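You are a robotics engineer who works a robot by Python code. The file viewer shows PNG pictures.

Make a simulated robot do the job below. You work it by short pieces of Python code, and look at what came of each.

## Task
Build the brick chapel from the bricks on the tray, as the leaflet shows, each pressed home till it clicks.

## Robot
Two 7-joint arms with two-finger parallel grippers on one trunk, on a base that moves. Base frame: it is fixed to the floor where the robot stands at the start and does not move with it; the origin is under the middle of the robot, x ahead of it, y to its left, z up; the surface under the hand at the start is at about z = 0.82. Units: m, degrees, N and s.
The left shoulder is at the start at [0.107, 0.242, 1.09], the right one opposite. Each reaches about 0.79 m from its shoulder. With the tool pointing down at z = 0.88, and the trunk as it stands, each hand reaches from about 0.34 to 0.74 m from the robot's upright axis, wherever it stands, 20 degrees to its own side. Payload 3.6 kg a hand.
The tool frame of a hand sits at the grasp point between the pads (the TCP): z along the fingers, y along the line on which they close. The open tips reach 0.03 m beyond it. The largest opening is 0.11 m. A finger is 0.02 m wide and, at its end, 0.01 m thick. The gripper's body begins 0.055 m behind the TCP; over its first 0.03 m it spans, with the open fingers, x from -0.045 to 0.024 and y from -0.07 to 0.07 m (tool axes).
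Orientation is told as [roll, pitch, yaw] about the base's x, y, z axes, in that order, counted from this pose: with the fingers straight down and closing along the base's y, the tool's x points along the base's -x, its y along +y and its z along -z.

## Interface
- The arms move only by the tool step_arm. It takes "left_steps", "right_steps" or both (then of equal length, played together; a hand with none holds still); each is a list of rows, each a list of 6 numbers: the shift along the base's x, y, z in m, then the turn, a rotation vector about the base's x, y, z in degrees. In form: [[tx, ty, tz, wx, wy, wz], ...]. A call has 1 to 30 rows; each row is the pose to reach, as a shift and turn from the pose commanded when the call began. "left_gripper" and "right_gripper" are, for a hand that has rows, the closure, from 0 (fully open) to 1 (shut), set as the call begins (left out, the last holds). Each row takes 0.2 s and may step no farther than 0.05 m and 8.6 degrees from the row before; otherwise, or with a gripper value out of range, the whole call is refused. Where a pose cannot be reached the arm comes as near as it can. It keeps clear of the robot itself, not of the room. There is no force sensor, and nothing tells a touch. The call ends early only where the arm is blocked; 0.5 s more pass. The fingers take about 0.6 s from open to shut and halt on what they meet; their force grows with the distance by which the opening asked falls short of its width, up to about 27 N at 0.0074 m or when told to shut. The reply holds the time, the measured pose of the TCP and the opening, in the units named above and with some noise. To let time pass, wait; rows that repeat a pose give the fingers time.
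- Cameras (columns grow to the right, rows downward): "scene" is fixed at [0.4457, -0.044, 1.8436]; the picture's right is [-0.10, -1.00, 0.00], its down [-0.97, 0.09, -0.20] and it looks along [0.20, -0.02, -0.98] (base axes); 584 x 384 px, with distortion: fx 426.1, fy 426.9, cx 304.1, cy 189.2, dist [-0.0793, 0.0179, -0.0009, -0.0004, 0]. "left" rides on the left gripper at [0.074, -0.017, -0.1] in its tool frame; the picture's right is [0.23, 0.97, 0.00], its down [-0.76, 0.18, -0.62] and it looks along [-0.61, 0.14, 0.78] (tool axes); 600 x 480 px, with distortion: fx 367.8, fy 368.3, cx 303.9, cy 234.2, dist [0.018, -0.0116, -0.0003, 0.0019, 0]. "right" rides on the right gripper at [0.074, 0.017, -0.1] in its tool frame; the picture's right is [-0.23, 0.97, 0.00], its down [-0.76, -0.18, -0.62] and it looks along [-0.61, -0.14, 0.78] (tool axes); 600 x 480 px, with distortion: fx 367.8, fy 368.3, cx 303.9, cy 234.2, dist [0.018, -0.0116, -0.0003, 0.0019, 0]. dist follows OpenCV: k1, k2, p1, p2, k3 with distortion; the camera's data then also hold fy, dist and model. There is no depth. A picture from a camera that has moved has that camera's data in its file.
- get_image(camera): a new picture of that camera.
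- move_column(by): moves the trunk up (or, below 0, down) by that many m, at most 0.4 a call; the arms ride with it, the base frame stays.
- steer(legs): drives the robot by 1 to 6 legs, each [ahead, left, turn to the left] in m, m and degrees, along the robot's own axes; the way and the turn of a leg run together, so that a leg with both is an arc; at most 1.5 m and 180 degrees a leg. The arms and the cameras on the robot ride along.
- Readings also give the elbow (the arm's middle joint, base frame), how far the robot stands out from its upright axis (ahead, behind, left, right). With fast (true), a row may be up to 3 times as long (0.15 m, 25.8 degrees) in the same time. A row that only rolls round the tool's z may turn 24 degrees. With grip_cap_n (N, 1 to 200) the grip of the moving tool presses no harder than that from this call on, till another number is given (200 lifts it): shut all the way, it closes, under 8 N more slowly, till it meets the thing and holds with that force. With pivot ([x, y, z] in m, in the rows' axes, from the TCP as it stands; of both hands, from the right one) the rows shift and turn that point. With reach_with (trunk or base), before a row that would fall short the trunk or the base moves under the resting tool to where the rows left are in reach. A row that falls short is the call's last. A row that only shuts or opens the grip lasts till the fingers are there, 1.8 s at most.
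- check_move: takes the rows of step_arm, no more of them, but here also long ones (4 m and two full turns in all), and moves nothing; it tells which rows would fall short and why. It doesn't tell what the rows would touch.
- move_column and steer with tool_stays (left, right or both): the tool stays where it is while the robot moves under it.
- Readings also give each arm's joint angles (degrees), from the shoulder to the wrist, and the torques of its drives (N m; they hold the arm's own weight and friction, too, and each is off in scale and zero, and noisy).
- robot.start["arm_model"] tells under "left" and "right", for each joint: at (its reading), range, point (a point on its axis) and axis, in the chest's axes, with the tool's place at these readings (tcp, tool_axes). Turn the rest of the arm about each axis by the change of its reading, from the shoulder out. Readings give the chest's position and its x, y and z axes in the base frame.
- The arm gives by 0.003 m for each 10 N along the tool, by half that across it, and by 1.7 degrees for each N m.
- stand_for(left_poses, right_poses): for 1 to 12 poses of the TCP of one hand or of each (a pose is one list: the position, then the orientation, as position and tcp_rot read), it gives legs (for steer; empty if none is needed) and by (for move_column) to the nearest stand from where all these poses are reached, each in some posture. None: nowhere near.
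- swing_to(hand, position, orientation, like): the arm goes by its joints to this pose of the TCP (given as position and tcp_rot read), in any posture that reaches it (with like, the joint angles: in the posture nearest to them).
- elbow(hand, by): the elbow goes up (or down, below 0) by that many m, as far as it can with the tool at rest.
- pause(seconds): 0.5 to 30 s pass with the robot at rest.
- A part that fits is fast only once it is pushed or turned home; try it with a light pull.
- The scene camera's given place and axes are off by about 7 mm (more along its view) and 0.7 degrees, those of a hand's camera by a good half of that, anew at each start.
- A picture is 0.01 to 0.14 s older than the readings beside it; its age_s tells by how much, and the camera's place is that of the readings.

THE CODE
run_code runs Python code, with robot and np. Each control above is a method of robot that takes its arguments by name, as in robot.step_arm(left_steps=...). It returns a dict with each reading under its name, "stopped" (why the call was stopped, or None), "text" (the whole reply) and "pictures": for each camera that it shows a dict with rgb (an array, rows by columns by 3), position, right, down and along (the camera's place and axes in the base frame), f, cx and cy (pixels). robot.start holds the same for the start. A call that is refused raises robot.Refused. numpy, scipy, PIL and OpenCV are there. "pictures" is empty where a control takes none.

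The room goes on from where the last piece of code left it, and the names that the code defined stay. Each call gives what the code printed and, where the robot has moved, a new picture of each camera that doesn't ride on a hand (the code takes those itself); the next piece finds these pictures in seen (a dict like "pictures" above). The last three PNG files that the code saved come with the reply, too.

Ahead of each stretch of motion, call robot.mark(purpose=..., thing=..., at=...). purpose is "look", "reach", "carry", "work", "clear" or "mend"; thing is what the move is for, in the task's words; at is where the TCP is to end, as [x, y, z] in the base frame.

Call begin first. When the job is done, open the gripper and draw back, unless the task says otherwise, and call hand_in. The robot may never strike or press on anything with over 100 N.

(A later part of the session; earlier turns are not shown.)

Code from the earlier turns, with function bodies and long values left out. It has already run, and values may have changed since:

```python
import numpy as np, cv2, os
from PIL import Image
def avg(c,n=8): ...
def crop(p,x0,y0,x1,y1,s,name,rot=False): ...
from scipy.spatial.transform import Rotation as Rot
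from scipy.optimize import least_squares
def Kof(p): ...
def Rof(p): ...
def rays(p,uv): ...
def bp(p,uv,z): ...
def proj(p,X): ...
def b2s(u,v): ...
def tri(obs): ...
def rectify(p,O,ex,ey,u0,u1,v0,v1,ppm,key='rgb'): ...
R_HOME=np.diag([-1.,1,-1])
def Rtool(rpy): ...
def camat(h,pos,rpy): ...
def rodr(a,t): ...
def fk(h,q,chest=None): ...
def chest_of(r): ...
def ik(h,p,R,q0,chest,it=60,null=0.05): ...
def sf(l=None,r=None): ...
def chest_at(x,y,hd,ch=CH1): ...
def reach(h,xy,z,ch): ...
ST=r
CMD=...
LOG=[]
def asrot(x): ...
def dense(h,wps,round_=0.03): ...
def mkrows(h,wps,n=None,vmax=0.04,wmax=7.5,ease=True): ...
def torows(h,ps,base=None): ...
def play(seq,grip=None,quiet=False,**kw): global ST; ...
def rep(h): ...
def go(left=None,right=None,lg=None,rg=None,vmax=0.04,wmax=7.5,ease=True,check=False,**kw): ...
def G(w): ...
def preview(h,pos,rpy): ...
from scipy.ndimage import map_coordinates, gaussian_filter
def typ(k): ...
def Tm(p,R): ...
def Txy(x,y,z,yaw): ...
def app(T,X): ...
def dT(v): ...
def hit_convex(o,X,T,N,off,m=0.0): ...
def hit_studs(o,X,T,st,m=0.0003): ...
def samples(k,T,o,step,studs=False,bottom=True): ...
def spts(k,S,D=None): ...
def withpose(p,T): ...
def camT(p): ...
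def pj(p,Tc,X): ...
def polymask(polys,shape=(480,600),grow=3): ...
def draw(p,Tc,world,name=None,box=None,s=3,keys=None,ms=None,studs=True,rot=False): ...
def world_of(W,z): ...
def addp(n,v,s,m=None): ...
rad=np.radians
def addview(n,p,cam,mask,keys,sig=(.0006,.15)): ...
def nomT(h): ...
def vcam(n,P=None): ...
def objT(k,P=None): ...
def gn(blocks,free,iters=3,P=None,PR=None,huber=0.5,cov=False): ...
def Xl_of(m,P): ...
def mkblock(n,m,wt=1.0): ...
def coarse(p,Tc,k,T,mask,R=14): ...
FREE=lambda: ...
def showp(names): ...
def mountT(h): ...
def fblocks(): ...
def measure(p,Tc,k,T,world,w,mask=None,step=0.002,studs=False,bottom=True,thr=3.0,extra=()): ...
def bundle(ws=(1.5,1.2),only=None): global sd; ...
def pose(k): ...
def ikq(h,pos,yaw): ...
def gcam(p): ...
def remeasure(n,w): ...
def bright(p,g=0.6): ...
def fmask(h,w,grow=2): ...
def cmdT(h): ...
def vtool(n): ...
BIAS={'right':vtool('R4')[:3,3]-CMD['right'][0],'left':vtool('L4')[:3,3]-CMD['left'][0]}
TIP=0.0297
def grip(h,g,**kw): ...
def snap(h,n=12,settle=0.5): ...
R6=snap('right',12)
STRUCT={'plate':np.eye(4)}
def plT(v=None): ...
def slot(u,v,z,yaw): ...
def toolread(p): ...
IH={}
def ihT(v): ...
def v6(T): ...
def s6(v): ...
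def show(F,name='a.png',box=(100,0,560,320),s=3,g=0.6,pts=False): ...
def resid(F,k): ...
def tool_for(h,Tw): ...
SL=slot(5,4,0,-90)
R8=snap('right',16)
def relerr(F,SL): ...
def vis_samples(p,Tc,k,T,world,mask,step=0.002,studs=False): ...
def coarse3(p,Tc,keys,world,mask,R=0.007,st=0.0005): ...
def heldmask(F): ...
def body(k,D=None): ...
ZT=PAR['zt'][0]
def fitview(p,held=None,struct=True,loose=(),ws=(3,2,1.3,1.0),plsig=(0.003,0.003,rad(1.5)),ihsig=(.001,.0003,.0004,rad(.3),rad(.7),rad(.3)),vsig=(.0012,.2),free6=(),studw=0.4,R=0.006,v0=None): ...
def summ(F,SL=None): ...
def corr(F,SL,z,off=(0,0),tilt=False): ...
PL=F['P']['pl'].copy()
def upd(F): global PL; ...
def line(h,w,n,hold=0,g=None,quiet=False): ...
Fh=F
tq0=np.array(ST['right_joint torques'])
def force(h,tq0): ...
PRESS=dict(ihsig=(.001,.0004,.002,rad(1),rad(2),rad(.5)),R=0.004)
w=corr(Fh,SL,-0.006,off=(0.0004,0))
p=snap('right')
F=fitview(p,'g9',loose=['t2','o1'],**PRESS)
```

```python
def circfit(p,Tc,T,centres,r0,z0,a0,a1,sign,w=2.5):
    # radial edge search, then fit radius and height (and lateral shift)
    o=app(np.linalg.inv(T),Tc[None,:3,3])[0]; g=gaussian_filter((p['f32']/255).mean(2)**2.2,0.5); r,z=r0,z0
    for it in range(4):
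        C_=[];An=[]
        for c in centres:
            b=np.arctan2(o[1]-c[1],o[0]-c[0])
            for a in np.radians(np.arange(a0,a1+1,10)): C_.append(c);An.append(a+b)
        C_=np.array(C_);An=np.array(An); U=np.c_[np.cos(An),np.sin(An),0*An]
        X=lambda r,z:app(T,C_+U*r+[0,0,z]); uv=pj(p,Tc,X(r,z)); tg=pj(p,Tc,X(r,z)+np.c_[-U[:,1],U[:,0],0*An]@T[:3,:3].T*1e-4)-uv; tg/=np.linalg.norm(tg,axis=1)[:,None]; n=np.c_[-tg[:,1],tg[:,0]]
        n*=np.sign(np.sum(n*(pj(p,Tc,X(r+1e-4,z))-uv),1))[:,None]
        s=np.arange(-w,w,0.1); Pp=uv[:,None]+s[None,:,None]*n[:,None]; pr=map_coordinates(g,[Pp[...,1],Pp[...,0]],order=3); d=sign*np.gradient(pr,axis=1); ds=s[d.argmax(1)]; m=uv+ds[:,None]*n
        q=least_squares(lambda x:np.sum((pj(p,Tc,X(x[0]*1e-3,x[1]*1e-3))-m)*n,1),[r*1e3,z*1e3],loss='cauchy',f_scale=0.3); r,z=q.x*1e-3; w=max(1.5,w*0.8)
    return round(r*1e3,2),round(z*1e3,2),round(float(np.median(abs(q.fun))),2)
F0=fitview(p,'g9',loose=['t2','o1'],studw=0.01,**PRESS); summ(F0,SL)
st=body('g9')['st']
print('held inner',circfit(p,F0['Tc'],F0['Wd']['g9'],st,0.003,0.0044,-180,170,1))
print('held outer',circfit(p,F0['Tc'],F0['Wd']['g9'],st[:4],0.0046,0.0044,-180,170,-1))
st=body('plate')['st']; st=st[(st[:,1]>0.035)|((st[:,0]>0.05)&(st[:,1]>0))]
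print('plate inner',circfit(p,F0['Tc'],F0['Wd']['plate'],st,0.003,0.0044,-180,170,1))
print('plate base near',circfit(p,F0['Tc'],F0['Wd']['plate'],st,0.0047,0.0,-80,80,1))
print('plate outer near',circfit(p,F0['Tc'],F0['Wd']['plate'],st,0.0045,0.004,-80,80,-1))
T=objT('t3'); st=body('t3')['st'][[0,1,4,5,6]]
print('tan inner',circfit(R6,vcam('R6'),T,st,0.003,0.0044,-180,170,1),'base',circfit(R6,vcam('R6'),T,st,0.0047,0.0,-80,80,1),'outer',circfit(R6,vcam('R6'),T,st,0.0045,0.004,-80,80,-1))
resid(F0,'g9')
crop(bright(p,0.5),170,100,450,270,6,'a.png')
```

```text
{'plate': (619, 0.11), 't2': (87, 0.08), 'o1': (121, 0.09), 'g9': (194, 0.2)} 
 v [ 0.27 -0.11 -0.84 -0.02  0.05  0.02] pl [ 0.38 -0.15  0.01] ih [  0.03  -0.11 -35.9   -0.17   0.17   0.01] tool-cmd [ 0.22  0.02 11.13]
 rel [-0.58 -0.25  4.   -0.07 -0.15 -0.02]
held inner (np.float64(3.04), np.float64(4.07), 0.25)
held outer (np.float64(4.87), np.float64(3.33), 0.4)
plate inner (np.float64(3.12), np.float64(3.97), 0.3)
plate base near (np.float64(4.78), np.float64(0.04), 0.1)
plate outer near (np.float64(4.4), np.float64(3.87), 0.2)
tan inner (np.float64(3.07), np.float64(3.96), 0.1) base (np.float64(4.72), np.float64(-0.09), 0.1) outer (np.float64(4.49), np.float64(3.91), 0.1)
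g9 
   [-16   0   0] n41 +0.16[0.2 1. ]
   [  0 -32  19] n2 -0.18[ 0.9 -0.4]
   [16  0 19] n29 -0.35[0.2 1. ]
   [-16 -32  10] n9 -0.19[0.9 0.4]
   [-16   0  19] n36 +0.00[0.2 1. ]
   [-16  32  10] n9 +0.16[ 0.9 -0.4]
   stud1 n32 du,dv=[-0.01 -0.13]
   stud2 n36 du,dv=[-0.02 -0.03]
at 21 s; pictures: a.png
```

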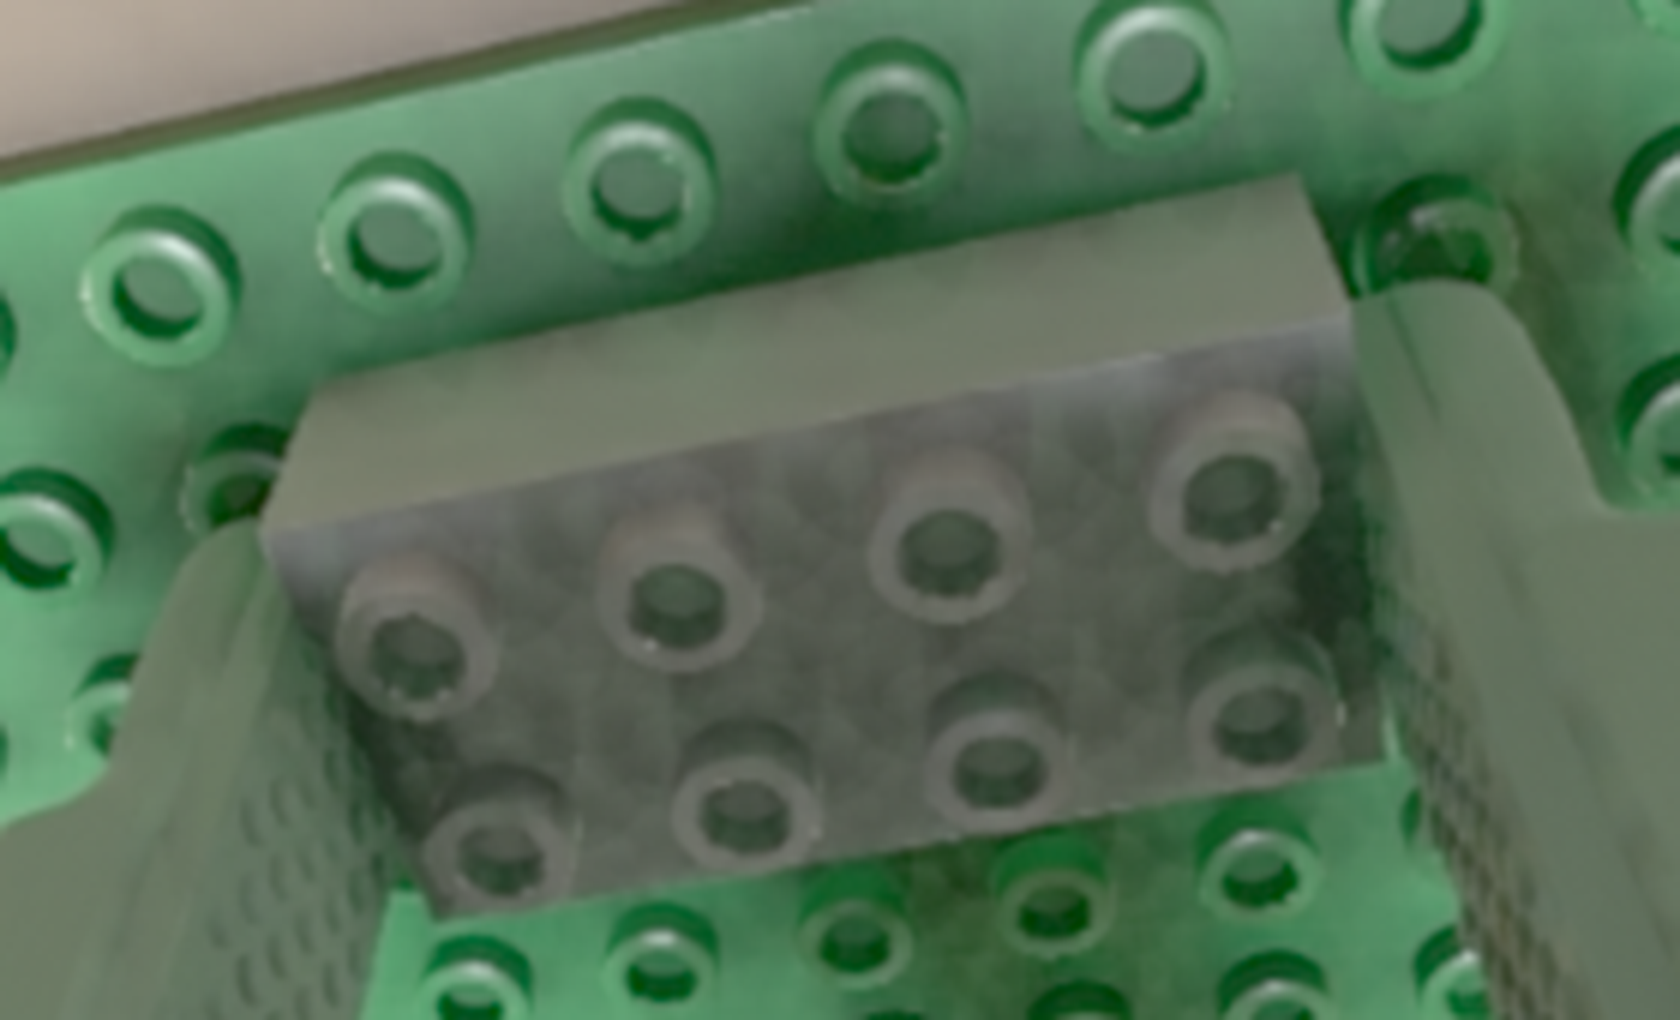

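```python
line('right',corr(Fh,SL,0.0034,off=(0.0005,0.0001)),2)
p=snap('right'); F=fitview(p,'g9',loose=['t2','o1'],**PRESS); summ(F,SL); print(force('right',tq0))
```

```text
right t 21.2 pos [0.757, -0.1342, 0.8707] rot [0.2, -0.1, -100.0] err mm [-1.8  0.8  1.1] open 0.0625 q [78.7, 1.0, -85.8, 68.6, -142.7, 104.8, -31.3]
{'plate': (617, 0.11), 't2': (87, 0.07), 'o1': (121, 0.09), 'g9': (195, 0.2)} 
 v [ 0.17  0.05 -0.77  0.03 -0.04  0.01] pl [0.04 0.19 0.06] ih [  0.17  -0.1  -35.8   -0.18  -0.42   0.  ] tool-cmd [-0.17  0.5   1.38]
 rel [-0.5  -0.21  3.75 -0.1  -0.7  -0.03]
[-1.1 -2.   0.3]
at 21 s; pictures: scene
```

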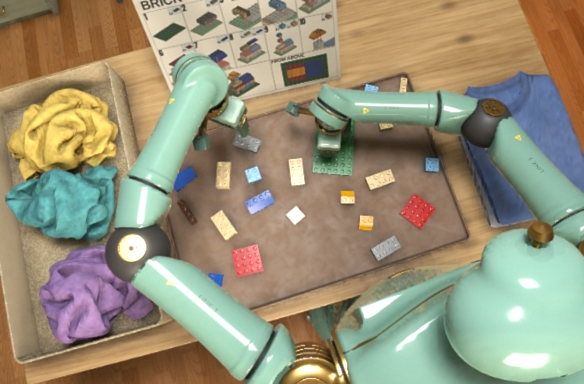

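```python
Pa,Pb=F0['p'],F['p']
d=(Pb['f32']**0.6-Pa['f32']**0.6)*60+128
Image.fromarray(np.clip(d[:320,40:600],0,255).astype(np.uint8)).resize((1680,960),Image.BICUBIC).save('a.png')
resid(F,'g9'); print(F['sd']['ih']*[1e3,1e3,1e3,57,57,57])
crop(bright(Pb,0.5),170,100,450,270,6,'b.png')
for l in LOG[-6:]: print(l[1],l[3],l[4],l[5],l[6])
```

```text
g9 
   [-16   0   0] n39 +0.18[0.2 1. ]
   [  0 -32  19] n2 -0.15[ 0.9 -0.4]
   [16  0 19] n29 -0.21[0.2 1. ]
   [-16 -32  10] n9 -0.18[0.9 0.4]
   [-16   0  19] n36 +0.01[0.2 1. ]
   [-16  32  10] n9 +0.15[ 0.9 -0.4]
   stud1 n35 du,dv=[-0.04 -0.11]
   stud2 n36 du,dv=[-0.03  0.01]
[0.1585 0.118  0.2562 0.4878 0.3221 0.2878]
[ 0.7041 -0.2946  0.8599] [ 0.7047 -0.2938  0.8598] [ 0.1  0.1 13.7] [  88.6   30.8 -105.2  110.5 -131.2   88.5 -122.6] [15.33 -0.66  7.24  2.35  0.07  0.16  0.11]
[ 0.7596 -0.1346  0.8766] [ 0.7609 -0.1352  0.8776] [   0.1   -0.2 -100.1] [  79.3    1.2  -85.3   68.9 -142.6  105.7  -31.7] [17.75 -1.81  7.04  3.16 -0.13  0.08  0.09]
[ 0.7585 -0.1342  0.8721] [ 0.7586 -0.1337  0.873 ] [   0.    -0.2 -100.1] [  78.8    1.   -85.5   68.5 -142.8  105.2  -31.6] [17.44 -2.3   6.88  2.85 -0.13  0.01  0.16]
[ 0.7588 -0.1345  0.8642] [ 0.7573 -0.1338  0.8712] [   0.1   -0.1 -100. ] [  78.6    0.7  -85.6   67.8 -142.7  104.8  -31.9] [12.64 -1.73  2.75  1.5   0.08  0.16  0.04]
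[ 0.7588 -0.1349  0.8602] [ 0.7573 -0.1337  0.871 ] [   0.1   -0.2 -100. ] [  78.6    0.6  -85.7   67.7 -142.7  104.8  -31.9] [ 6.56 -1.54  0.3   0.75  0.33 -0.07  0.12]
[ 0.7588 -0.135   0.8696] [ 0.757  -0.1342  0.8707] [   0.2   -0.1 -100. ] [  78.7    1.   -85.8   68.6 -142.7  104.8  -31.3] [16.85 -1.6   6.92  3.16  0.07  0.11  0.16]
at 21 s; pictures: a.png, b.png
```

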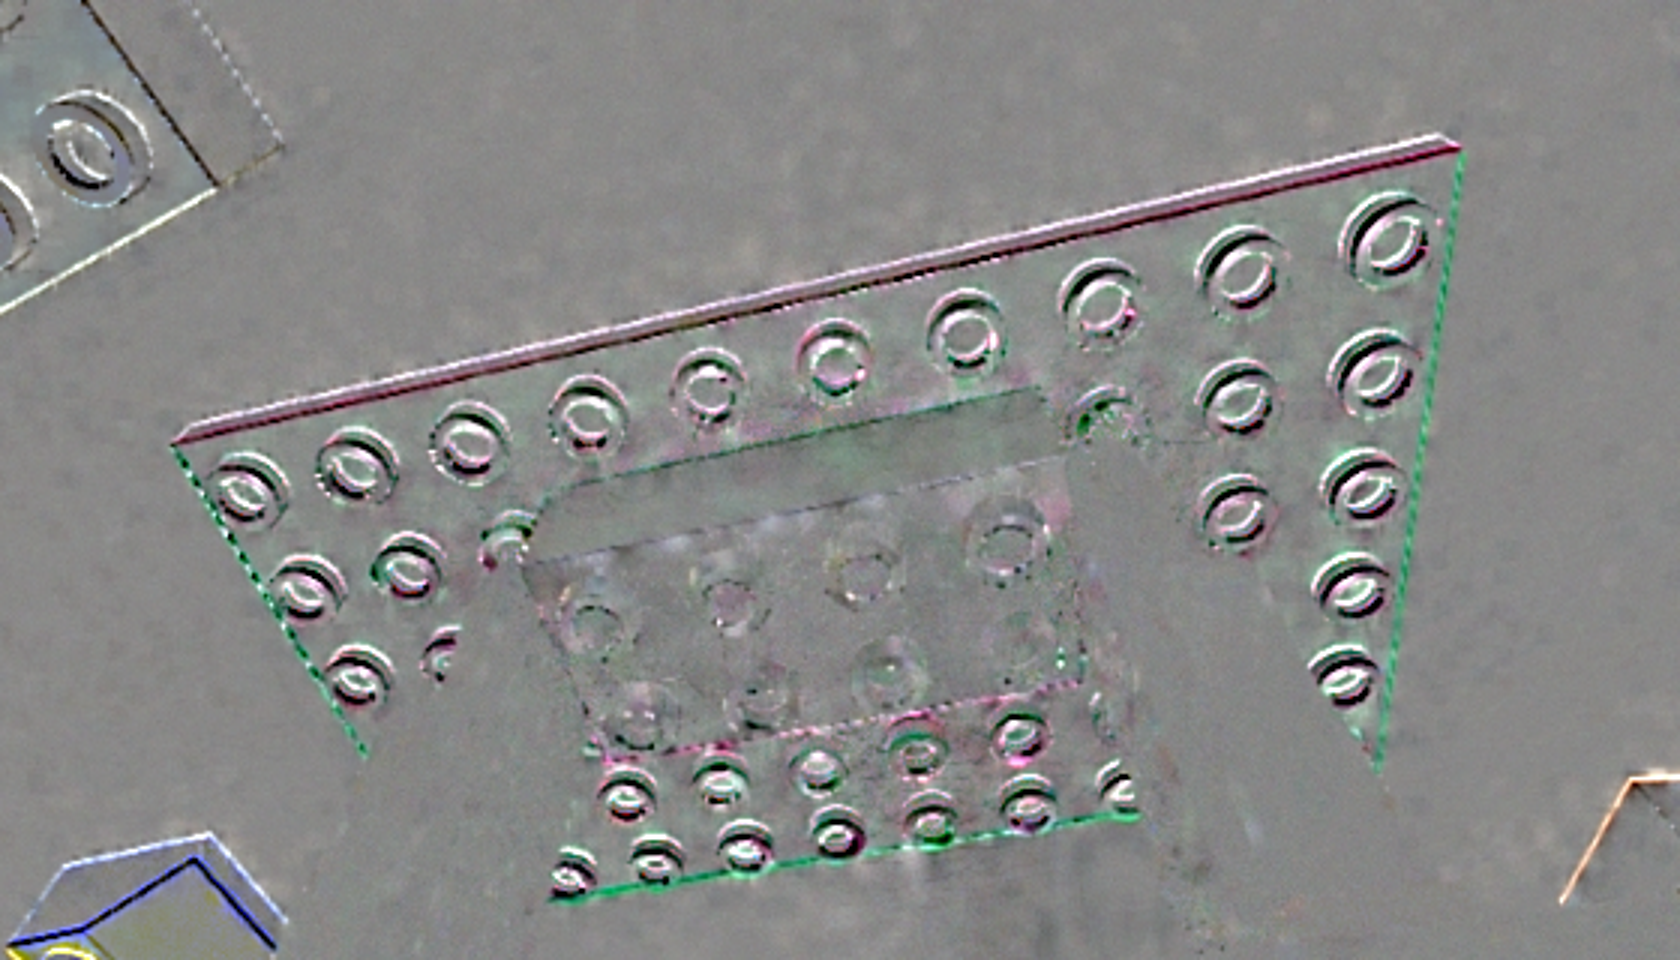

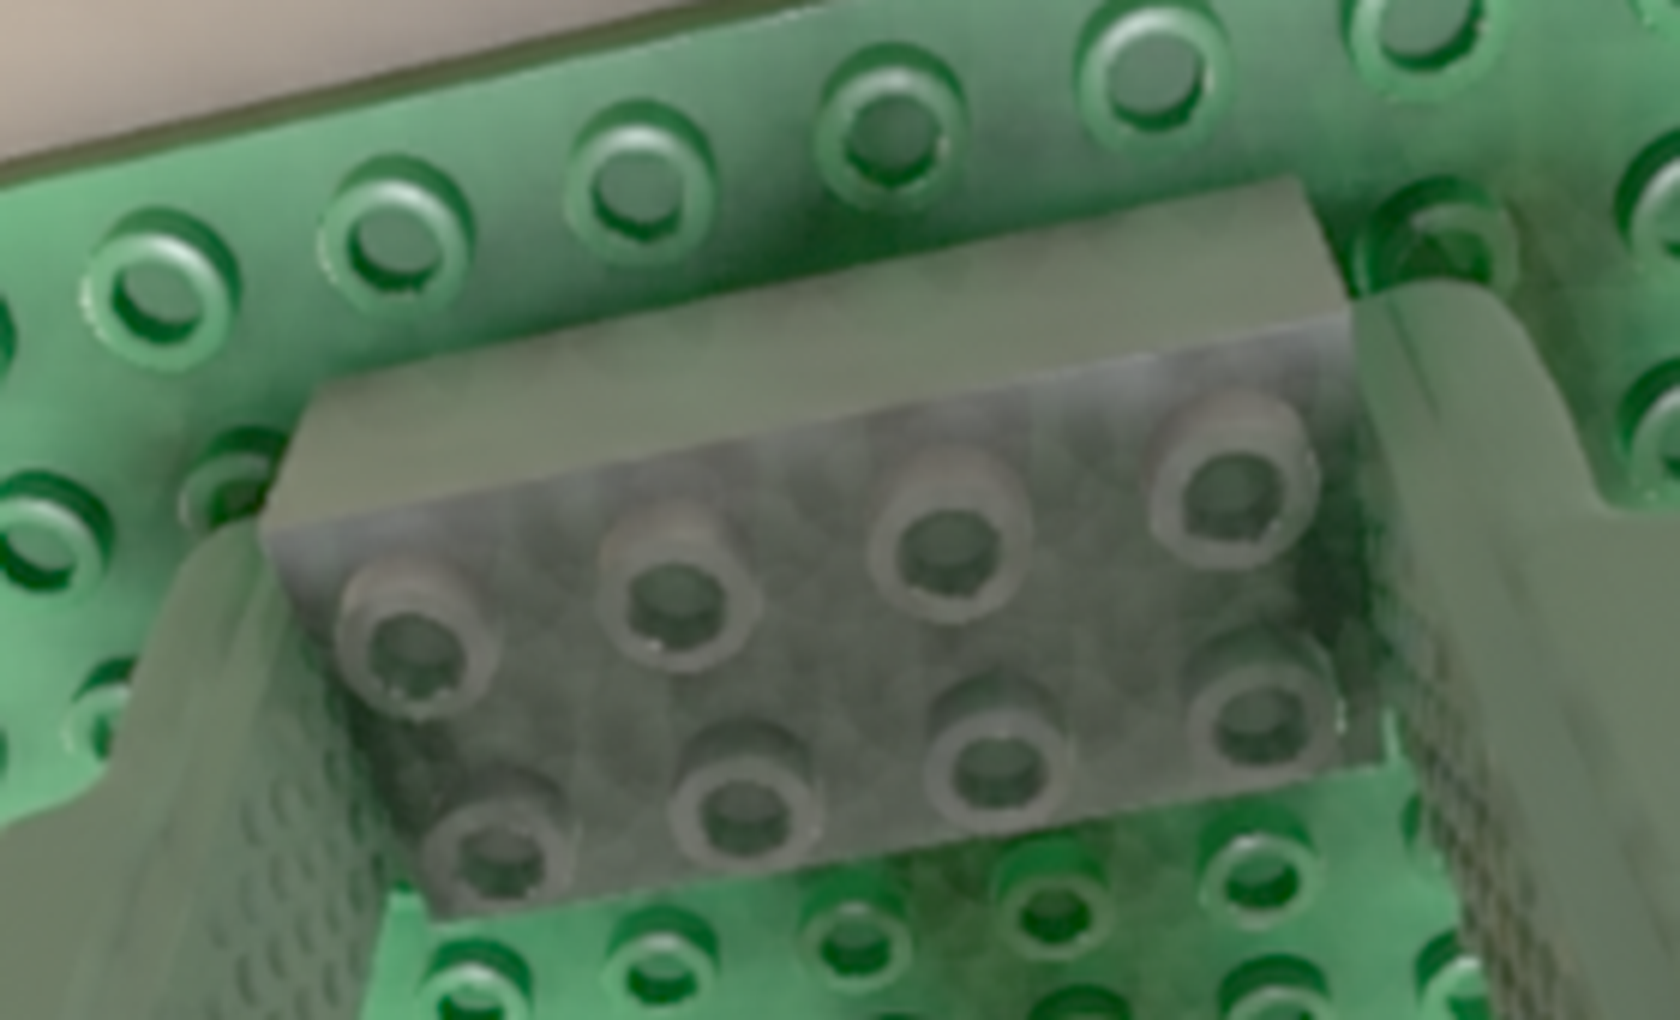

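```python
upd(F)
line('right',corr(Fh,SL,0.0030,off=(0.0013,0.0001)),1)
p=snap('right'); F=fitview(p,'g9',loose=['t2','o1'],**PRESS); summ(F,SL); print(force('right',tq0))
```

```text
right t 21.5 pos [0.7588, -0.1344, 0.8706] rot [0.1, 0.0, -100.0] err mm [0.1 1.4 1.4] open 0.0625 q [78.6, 1.1, -85.7, 68.6, -142.6, 104.7, -31.4]
{'plate': (621, 0.12), 't2': (85, 0.08), 'o1': (122, 0.08), 'g9': (195, 0.24)} 
 v [ 0.05  0.03 -0.49 -0.06 -0.05  0.01] pl [-0.09  0.47  0.21] ih [  0.17  -0.14 -35.8   -0.29  -0.39  -0.09] tool-cmd [-0.09  0.98  1.49]
 rel [ 0.21 -0.03  3.46 -0.2  -0.58 -0.33]
[ 0.5 -2.3 -1.1]
at 22 s; pictures: scene
```

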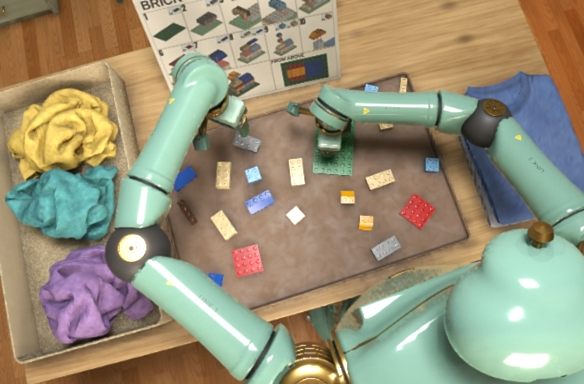

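```python
print({k:(F['P'][k]-F['P']['pl'])*[1e3,1e3,57.3] for k in('t2','o1')},{k:(F0['P'][k]-F0['P']['pl'])*[1e3,1e3,57.3] for k in('t2','o1')})
upd(F)
line('right',corr(Fh,SL,-0.004,off=(0.0009,0.0001)),3)
p=snap('right'); F=fitview(p,'g9',loose=['t2','o1'],**PRESS); summ(F,SL); print(force('right',tq0))
print({k:(F['P'][k]-F['P']['pl'])*[1e3,1e3,57.3] for k in('t2','o1')})
show(F,box=(40,0,600,340))
```

```text
{'t2': array([-67.431 ,  98.6704, -78.91  ]), 'o1': array([-139.567 ,  -16.4464,  183.0211])} {'t2': array([-67.7753,  98.9739, -78.7147]), 'o1': array([-139.9863,  -16.0761,  183.2088])}
right t 22.4 pos [0.7581, -0.1338, 0.8702] rot [0.2, 0.1, -100.0] err mm [-0.7  1.6  8. ] open 0.0625 q [78.5, 1.1, -85.7, 68.4, -142.7, 104.3, -31.3]
{'plate': (617, 0.12), 't2': (84, 0.07), 'o1': (124, 0.08), 'g9': (187, 0.26)} 
 v [ 0.1  -0.13 -0.24  0.08 -0.04 -0.  ] pl [ 0.31 -0.39 -0.13] ih [  0.14  -0.16 -35.84  -0.33  -0.18  -0.23] tool-cmd [0.15 0.06 7.82]
 rel [ 0.17 -0.06  2.76 -0.23 -0.14 -0.45]
[ -1.6   0.4 -18.3]
{'t2': array([-67.4008,  99.1562, -78.9202]), 'o1': array([-139.695 ,  -15.7706,  183.0289])}
at 22 s; pictures: scene, a.png
```

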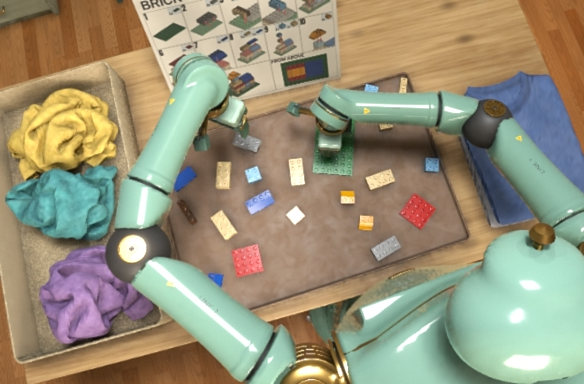

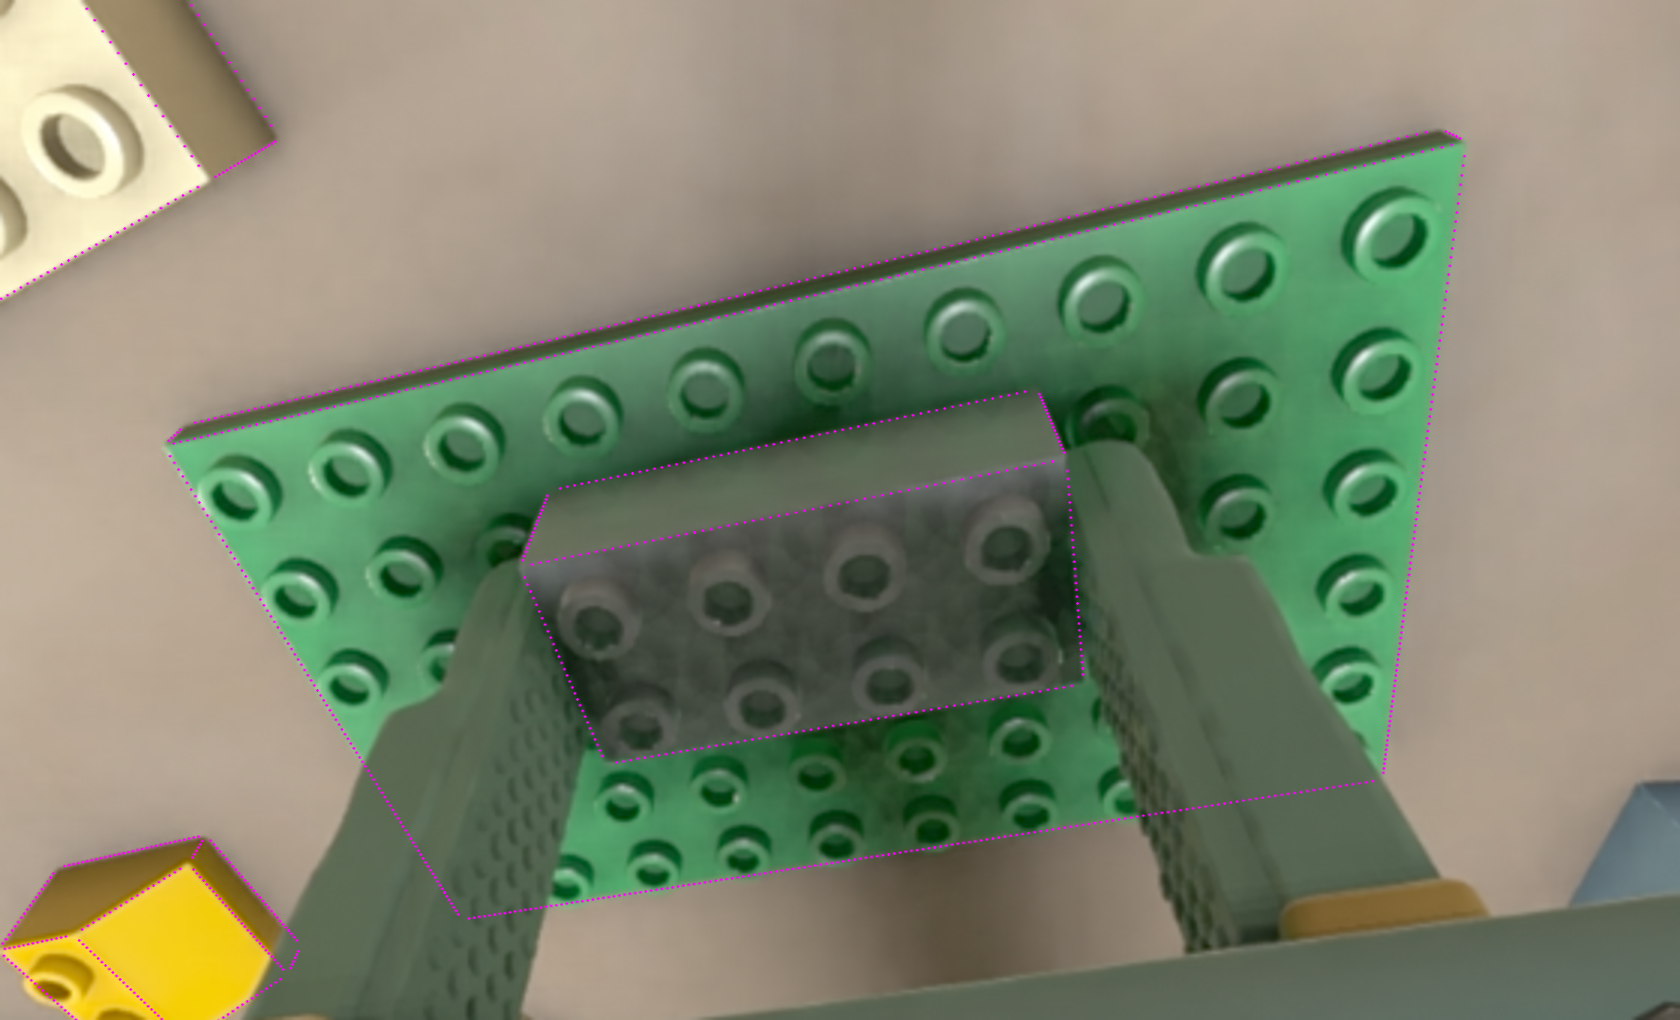

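```python
upd(F)
line('right',corr(Fh,SL,-0.009,off=(0.0009,0.0001)),2)
p=snap('right'); F=fitview(p,'g9',loose=['t2','o1'],**PRESS); summ(F,SL); print(force('right',tq0))
show(F,box=(40,0,600,340))
```

```text
right t 23.1 pos [0.7584, -0.1349, 0.8669] rot [0.1, 0.1, -100.0] err mm [-0.4  0.5  9.7] open 0.0625 q [78.2, 0.9, -85.8, 67.9, -142.6, 103.9, -31.5]
{'plate': (612, 0.12), 't2': (81, 0.08), 'o1': (123, 0.1), 'g9': (187, 0.24)} 
 v [ 0.03  0.38 -0.62  0.02 -0.13 -0.  ] pl [-0.91  0.16 -0.04] ih [ -0.02  -0.12 -35.66  -0.31  -0.09  -0.07] tool-cmd [-0.77  0.21  9.98]
 rel [-0.01 -0.04  0.1  -0.22 -0.03 -0.29]
[  0.6   1.7 -20.9]
at 23 s; pictures: scene, a.png
```

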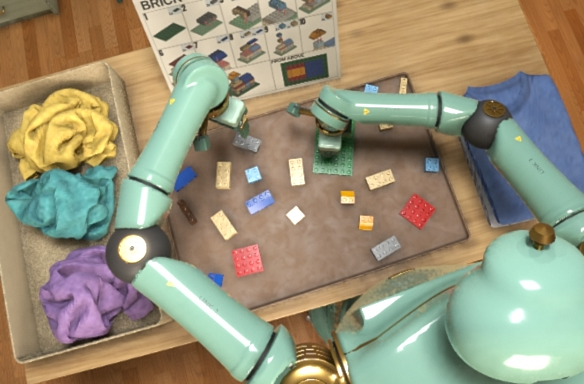

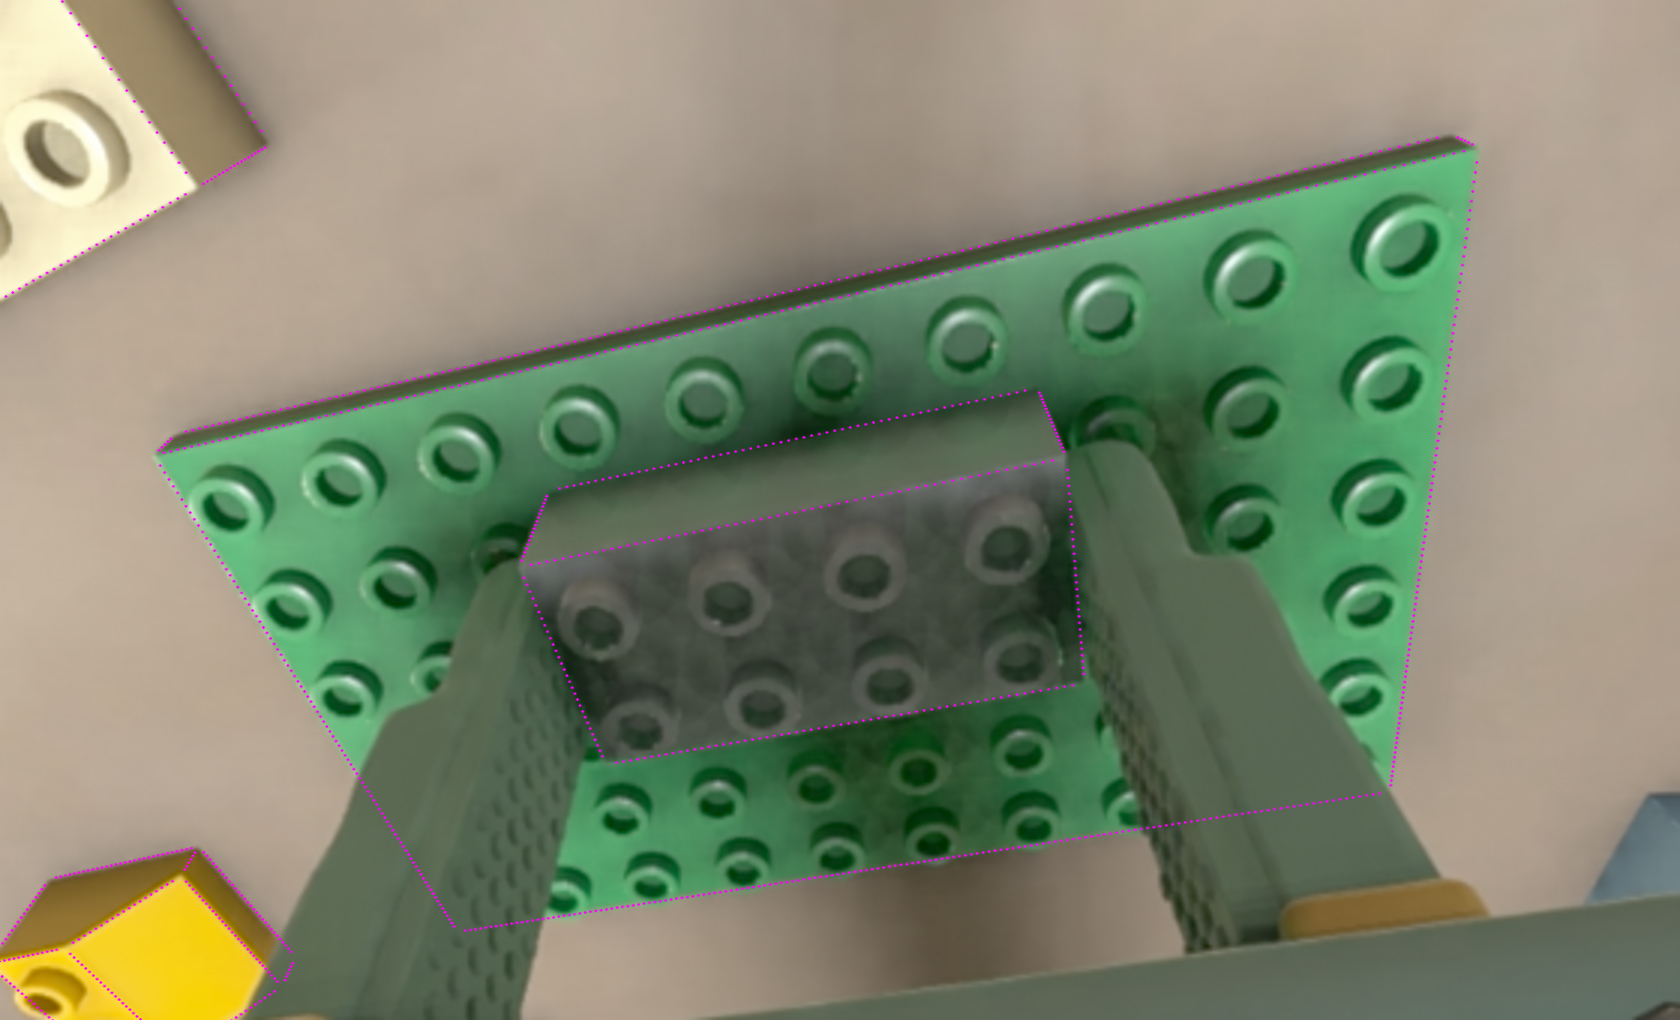

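```python
upd(F)
c=CMD['right'][0]
line('right',(c+[0,0,0.0115],CMD['right'][1]),1)
p=snap('right'); F=fitview(p,'g9',loose=['t2','o1'],vsig=(.003,.3),**PRESS); summ(F,SL); print(force('right',tq0))
F2=fitview(p,'g9',struct=False,loose=['t2','o1'],**PRESS); print('brick bottom over the plate top level, from the loose bricks',(F2['Wd']['g9'][2,3]-ZT-0.0064)*1000, (F2['tool'][:3,3]-p['cmd'][:3,3])*1000)
```

```text
right t 23.7 pos [0.7582, -0.1365, 0.8688] rot [0.1, -0.2, -100.2] err mm [-0.6 -1.1  0.1] open 0.0625 q [78.7, 1.2, -86.0, 68.8, -142.4, 104.5, -31.1]
{'plate': (439, 0.2), 't2': (80, 0.11), 'o1': (125, 0.1), 'g9': (189, 0.23)} 
 v [ 0.65 -0.56  1.16  0.22 -0.01 -0.01] pl [ 0.55 -1.35  0.05] ih [ -0.02  -0.1  -35.67  -0.19  -0.12   0.  ] tool-cmd [-0.78 -0.27  0.35]
 rel [-0.56 -0.81  1.95 -0.27 -0.38 -0.26]
[0.4 0.3 1.3]
brick bottom over the plate top level, from the loose bricks 2.84581011404868 [-0.3701 -0.8782  1.2447]
at 24 s; pictures: scene
```

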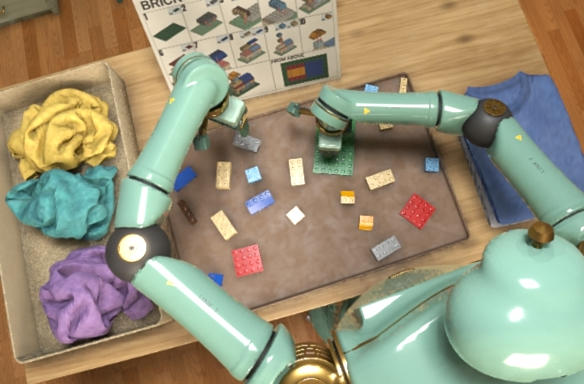

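```python
Pc=p
F3=fitview(Pc,'g9',loose=[],vsig=(.004,.5),ihsig=PRESS['ihsig'],R=0.004,v0=np.array([0,0,0.0025,0,0,0])); summ(F3,SL)
show(F3,box=(40,0,600,340))
```

```text
{'plate': (603, 0.16), 'g9': (189, 0.23)} 
 v [ 0.73 -0.38  3.11  0.07  0.23  0.  ] pl [ 0.13 -0.43 -0.01] ih [ -0.02  -0.1  -35.67  -0.19  -0.12   0.  ] tool-cmd [-0.58 -0.23 -1.6 ]
 rel [ 0.05  0.02  0.   -0.12 -0.14 -0.22]
at 24 s; pictures: a.png
```

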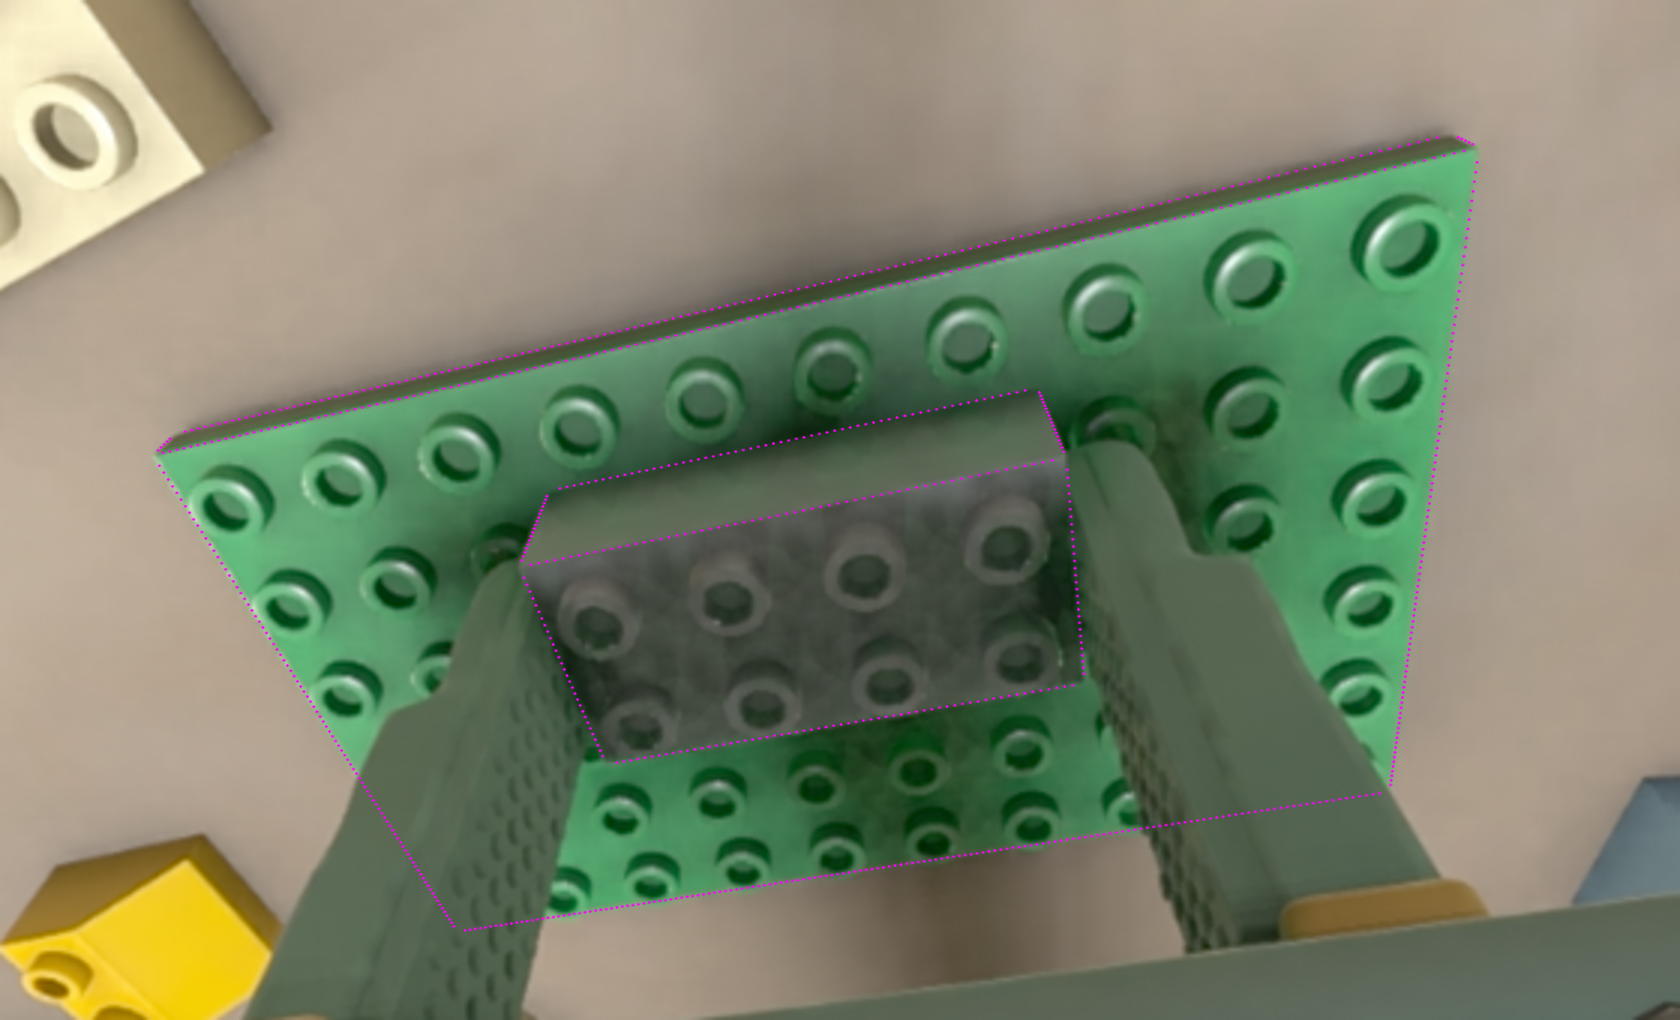

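```python
STRUCT['g9']=SL
BIAS['right']=np.array([0.0,-0.0003,0.0011])
c=CMD['right'][0]
robot.mark(purpose='clear',thing='grey 2x4 brick',at=list(c+[0,0,0.05]))
line('right',(c-[0,0,0.0027],CMD['right'][1]),1,quiet=True)
def yaw_of(h): return CMD[h][1].as_euler('xyz',degrees=True)[2]
g=pose('g3'); over=[g[0],g[1],0.93]
c=CMD['right'][0]
wp=[(c+[0,0,0.05],CMD['right'][1]),(over,g[2]-180)]
go(right=wp+[([g[0],g[1],0.860],g[2]-180)],check=True)
```

```text
12 rows: right hand would fall short: row 9, 10, 11, 12 (row 9: the arm would meet the robot's body; short by 0.013 m and 2.0 degrees; the last pose is in reach with the trunk moved by 0.1 m; with reach_with the robot looks for a place from which the rows are in reach)
at 24 s; pictures: scene
```

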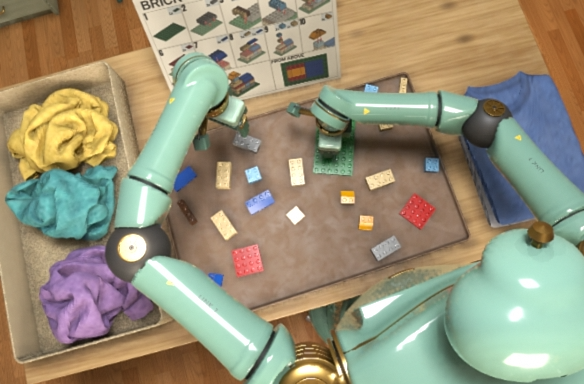

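```python
def chk(h,k,yaw,dx=0,dy=0,z=0.857):
    g=pose(k); c=CMD[h][0]; print(h,k,round(yaw),(dx,dy),end=' ')
    go(**{h:[(c+[0,0,0.03],CMD[h][1]),([g[0]+dx,g[1]+dy,0.93],yaw),([g[0]+dx,g[1]+dy,z],yaw)]},check=True)
chk('right','g3',-155.6);chk('right','g3',24.4);chk('right','g3',-155.6,0.02,0.005);chk('right','g3',-155.6,0.035,0.009);chk('left','g3',-155.6);chk('left','g3',24.4)
chk('right','r2',-43);chk('right','r2',-133);chk('right','o2',-10);chk('right','o2',-190);chk('right','b3',-9);chk('right','o1',-7)
chk('left','r1',8);chk('left','r1',-82);chk('left','s2',-103);chk('left','s2',77);chk('left','t4',-60);chk('left','otile',-55)
```

```text
right g3 -156 (0, 0) 11 rows: right hand would fall short: row 8, 9, 10, 11 (row 8: the arm would meet the robot's body; short by 0.009 m and 2.0 degrees; the last pose is in reach with the trunk moved by 0.1 m; with reach_with the robot looks for a place from which the rows are in reach)
right g3 24 (0, 0) 21 rows: right hand would fall short: row 15, 16, 17, 18, 19, 20, 21 (row 15: the arm would meet the robot's body; short by 0.012 m and 5.0 degrees; the last pose is in reach with the trunk moved by 0.1 m; with reach_with the robot looks for a place from which the rows are in reach)
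right g3 -156 (0.02, 0.005) 11 rows: right hand would fall short: row 9, 10, 11 (row 9: the arm would meet the robot's body; short by 0.012 m and 2.0 degrees; the last pose is in reach with the trunk moved by 0.05 m; with reach_with the robot looks for a place from which the rows are in reach)
right g3 -156 (0.035, 0.009) 11 rows: every row is in reach
left g3 -156 (0, 0) 21 rows: left hand would fall short: row 17, 18, 19, 20, 21 (row 17: the arm would meet the robot's body; short by 0.003 m and 1.0 degrees; the last pose is in reach with the trunk moved by 0.1 m; with reach_with the robot looks for a place from which the rows are in reach)
left g3 24 (0, 0) 15 rows: left hand would fall short: row 10, 11, 12, 13, 14, 15 (row 10: the arm would meet the robot's body; short by 0.008 m and 1.0 degrees; the last pose is in reach with the trunk moved by 0.1 m; with reach_with the robot looks for a place from which the rows are in reach)
right r2 -43 (0, 0) 12 rows: every row is in reach
right r2 -133 (0, 0) 11 rows: every row is in reach
right o2 -10 (0, 0) 16 rows: every row is in reach
right o2 -190 (0, 0) 16 rows: every row is in reach
right b3 -9 (0, 0) 16 rows: every row is in reach
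right o1 -7 (0, 0) 16 rows: every row is in reach
left r1 8 (0, 0) 12 rows: every row is in reach
left r1 -82 (0, 0) 12 rows: every row is in reach
left s2 -103 (0, 0) 14 rows: every row is in reach
left s2 77 (0, 0) 18 rows: every row is in reach
left t4 -60 (0, 0) 10 rows: every row is in reach
left otile -55 (0, 0) 10 rows: every row is in reach
at 24 s; pictures: scene
```

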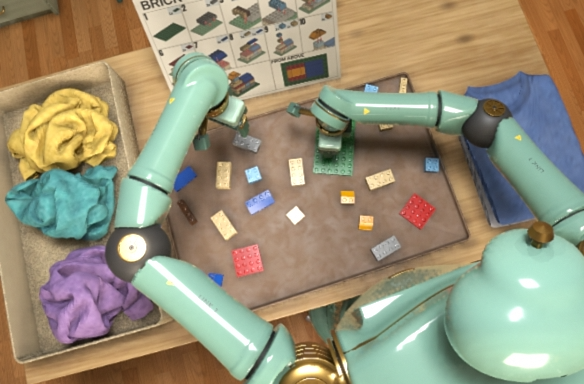

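```python
def grasp_pose(k,yaw,tip=0.0068,tilt=0.0,dx=0.0):
    g=pose(k); Rr=Rot.from_euler('z',yaw,degrees=True)*Rot.from_euler('y',tilt,degrees=True)
    q=np.array([g[0],g[1],ZT+tip+0.006])+Rot.from_euler('z',yaw,degrees=True).apply([dx,0,0])
    return q+Rr.apply([0,0,TIP-0.006]),Rr
c=CMD['right'][0]
for t in (-9,-11,-13,-15):
    pos,Rr=grasp_pose('g3',pose('g3')[2]-180,tilt=t); print(t,pos,end=' ')
    go(right=[(c+[0,0,0.05],CMD['right'][1]),(pos+Rr.apply([0,0,0.06]),Rr),(pos,Rr)],check=True)
```

```text
-9 [ 0.4914 -0.2402  0.8612] 12 rows: every row is in reach
-11 [ 0.4921 -0.2399  0.8611] 12 rows: every row is in reach
-13 [ 0.4929 -0.2396  0.8609] 12 rows: every row is in reach
-15 [ 0.4936 -0.2392  0.8607] 12 rows: every row is in reach
at 24 s; pictures: scene
```

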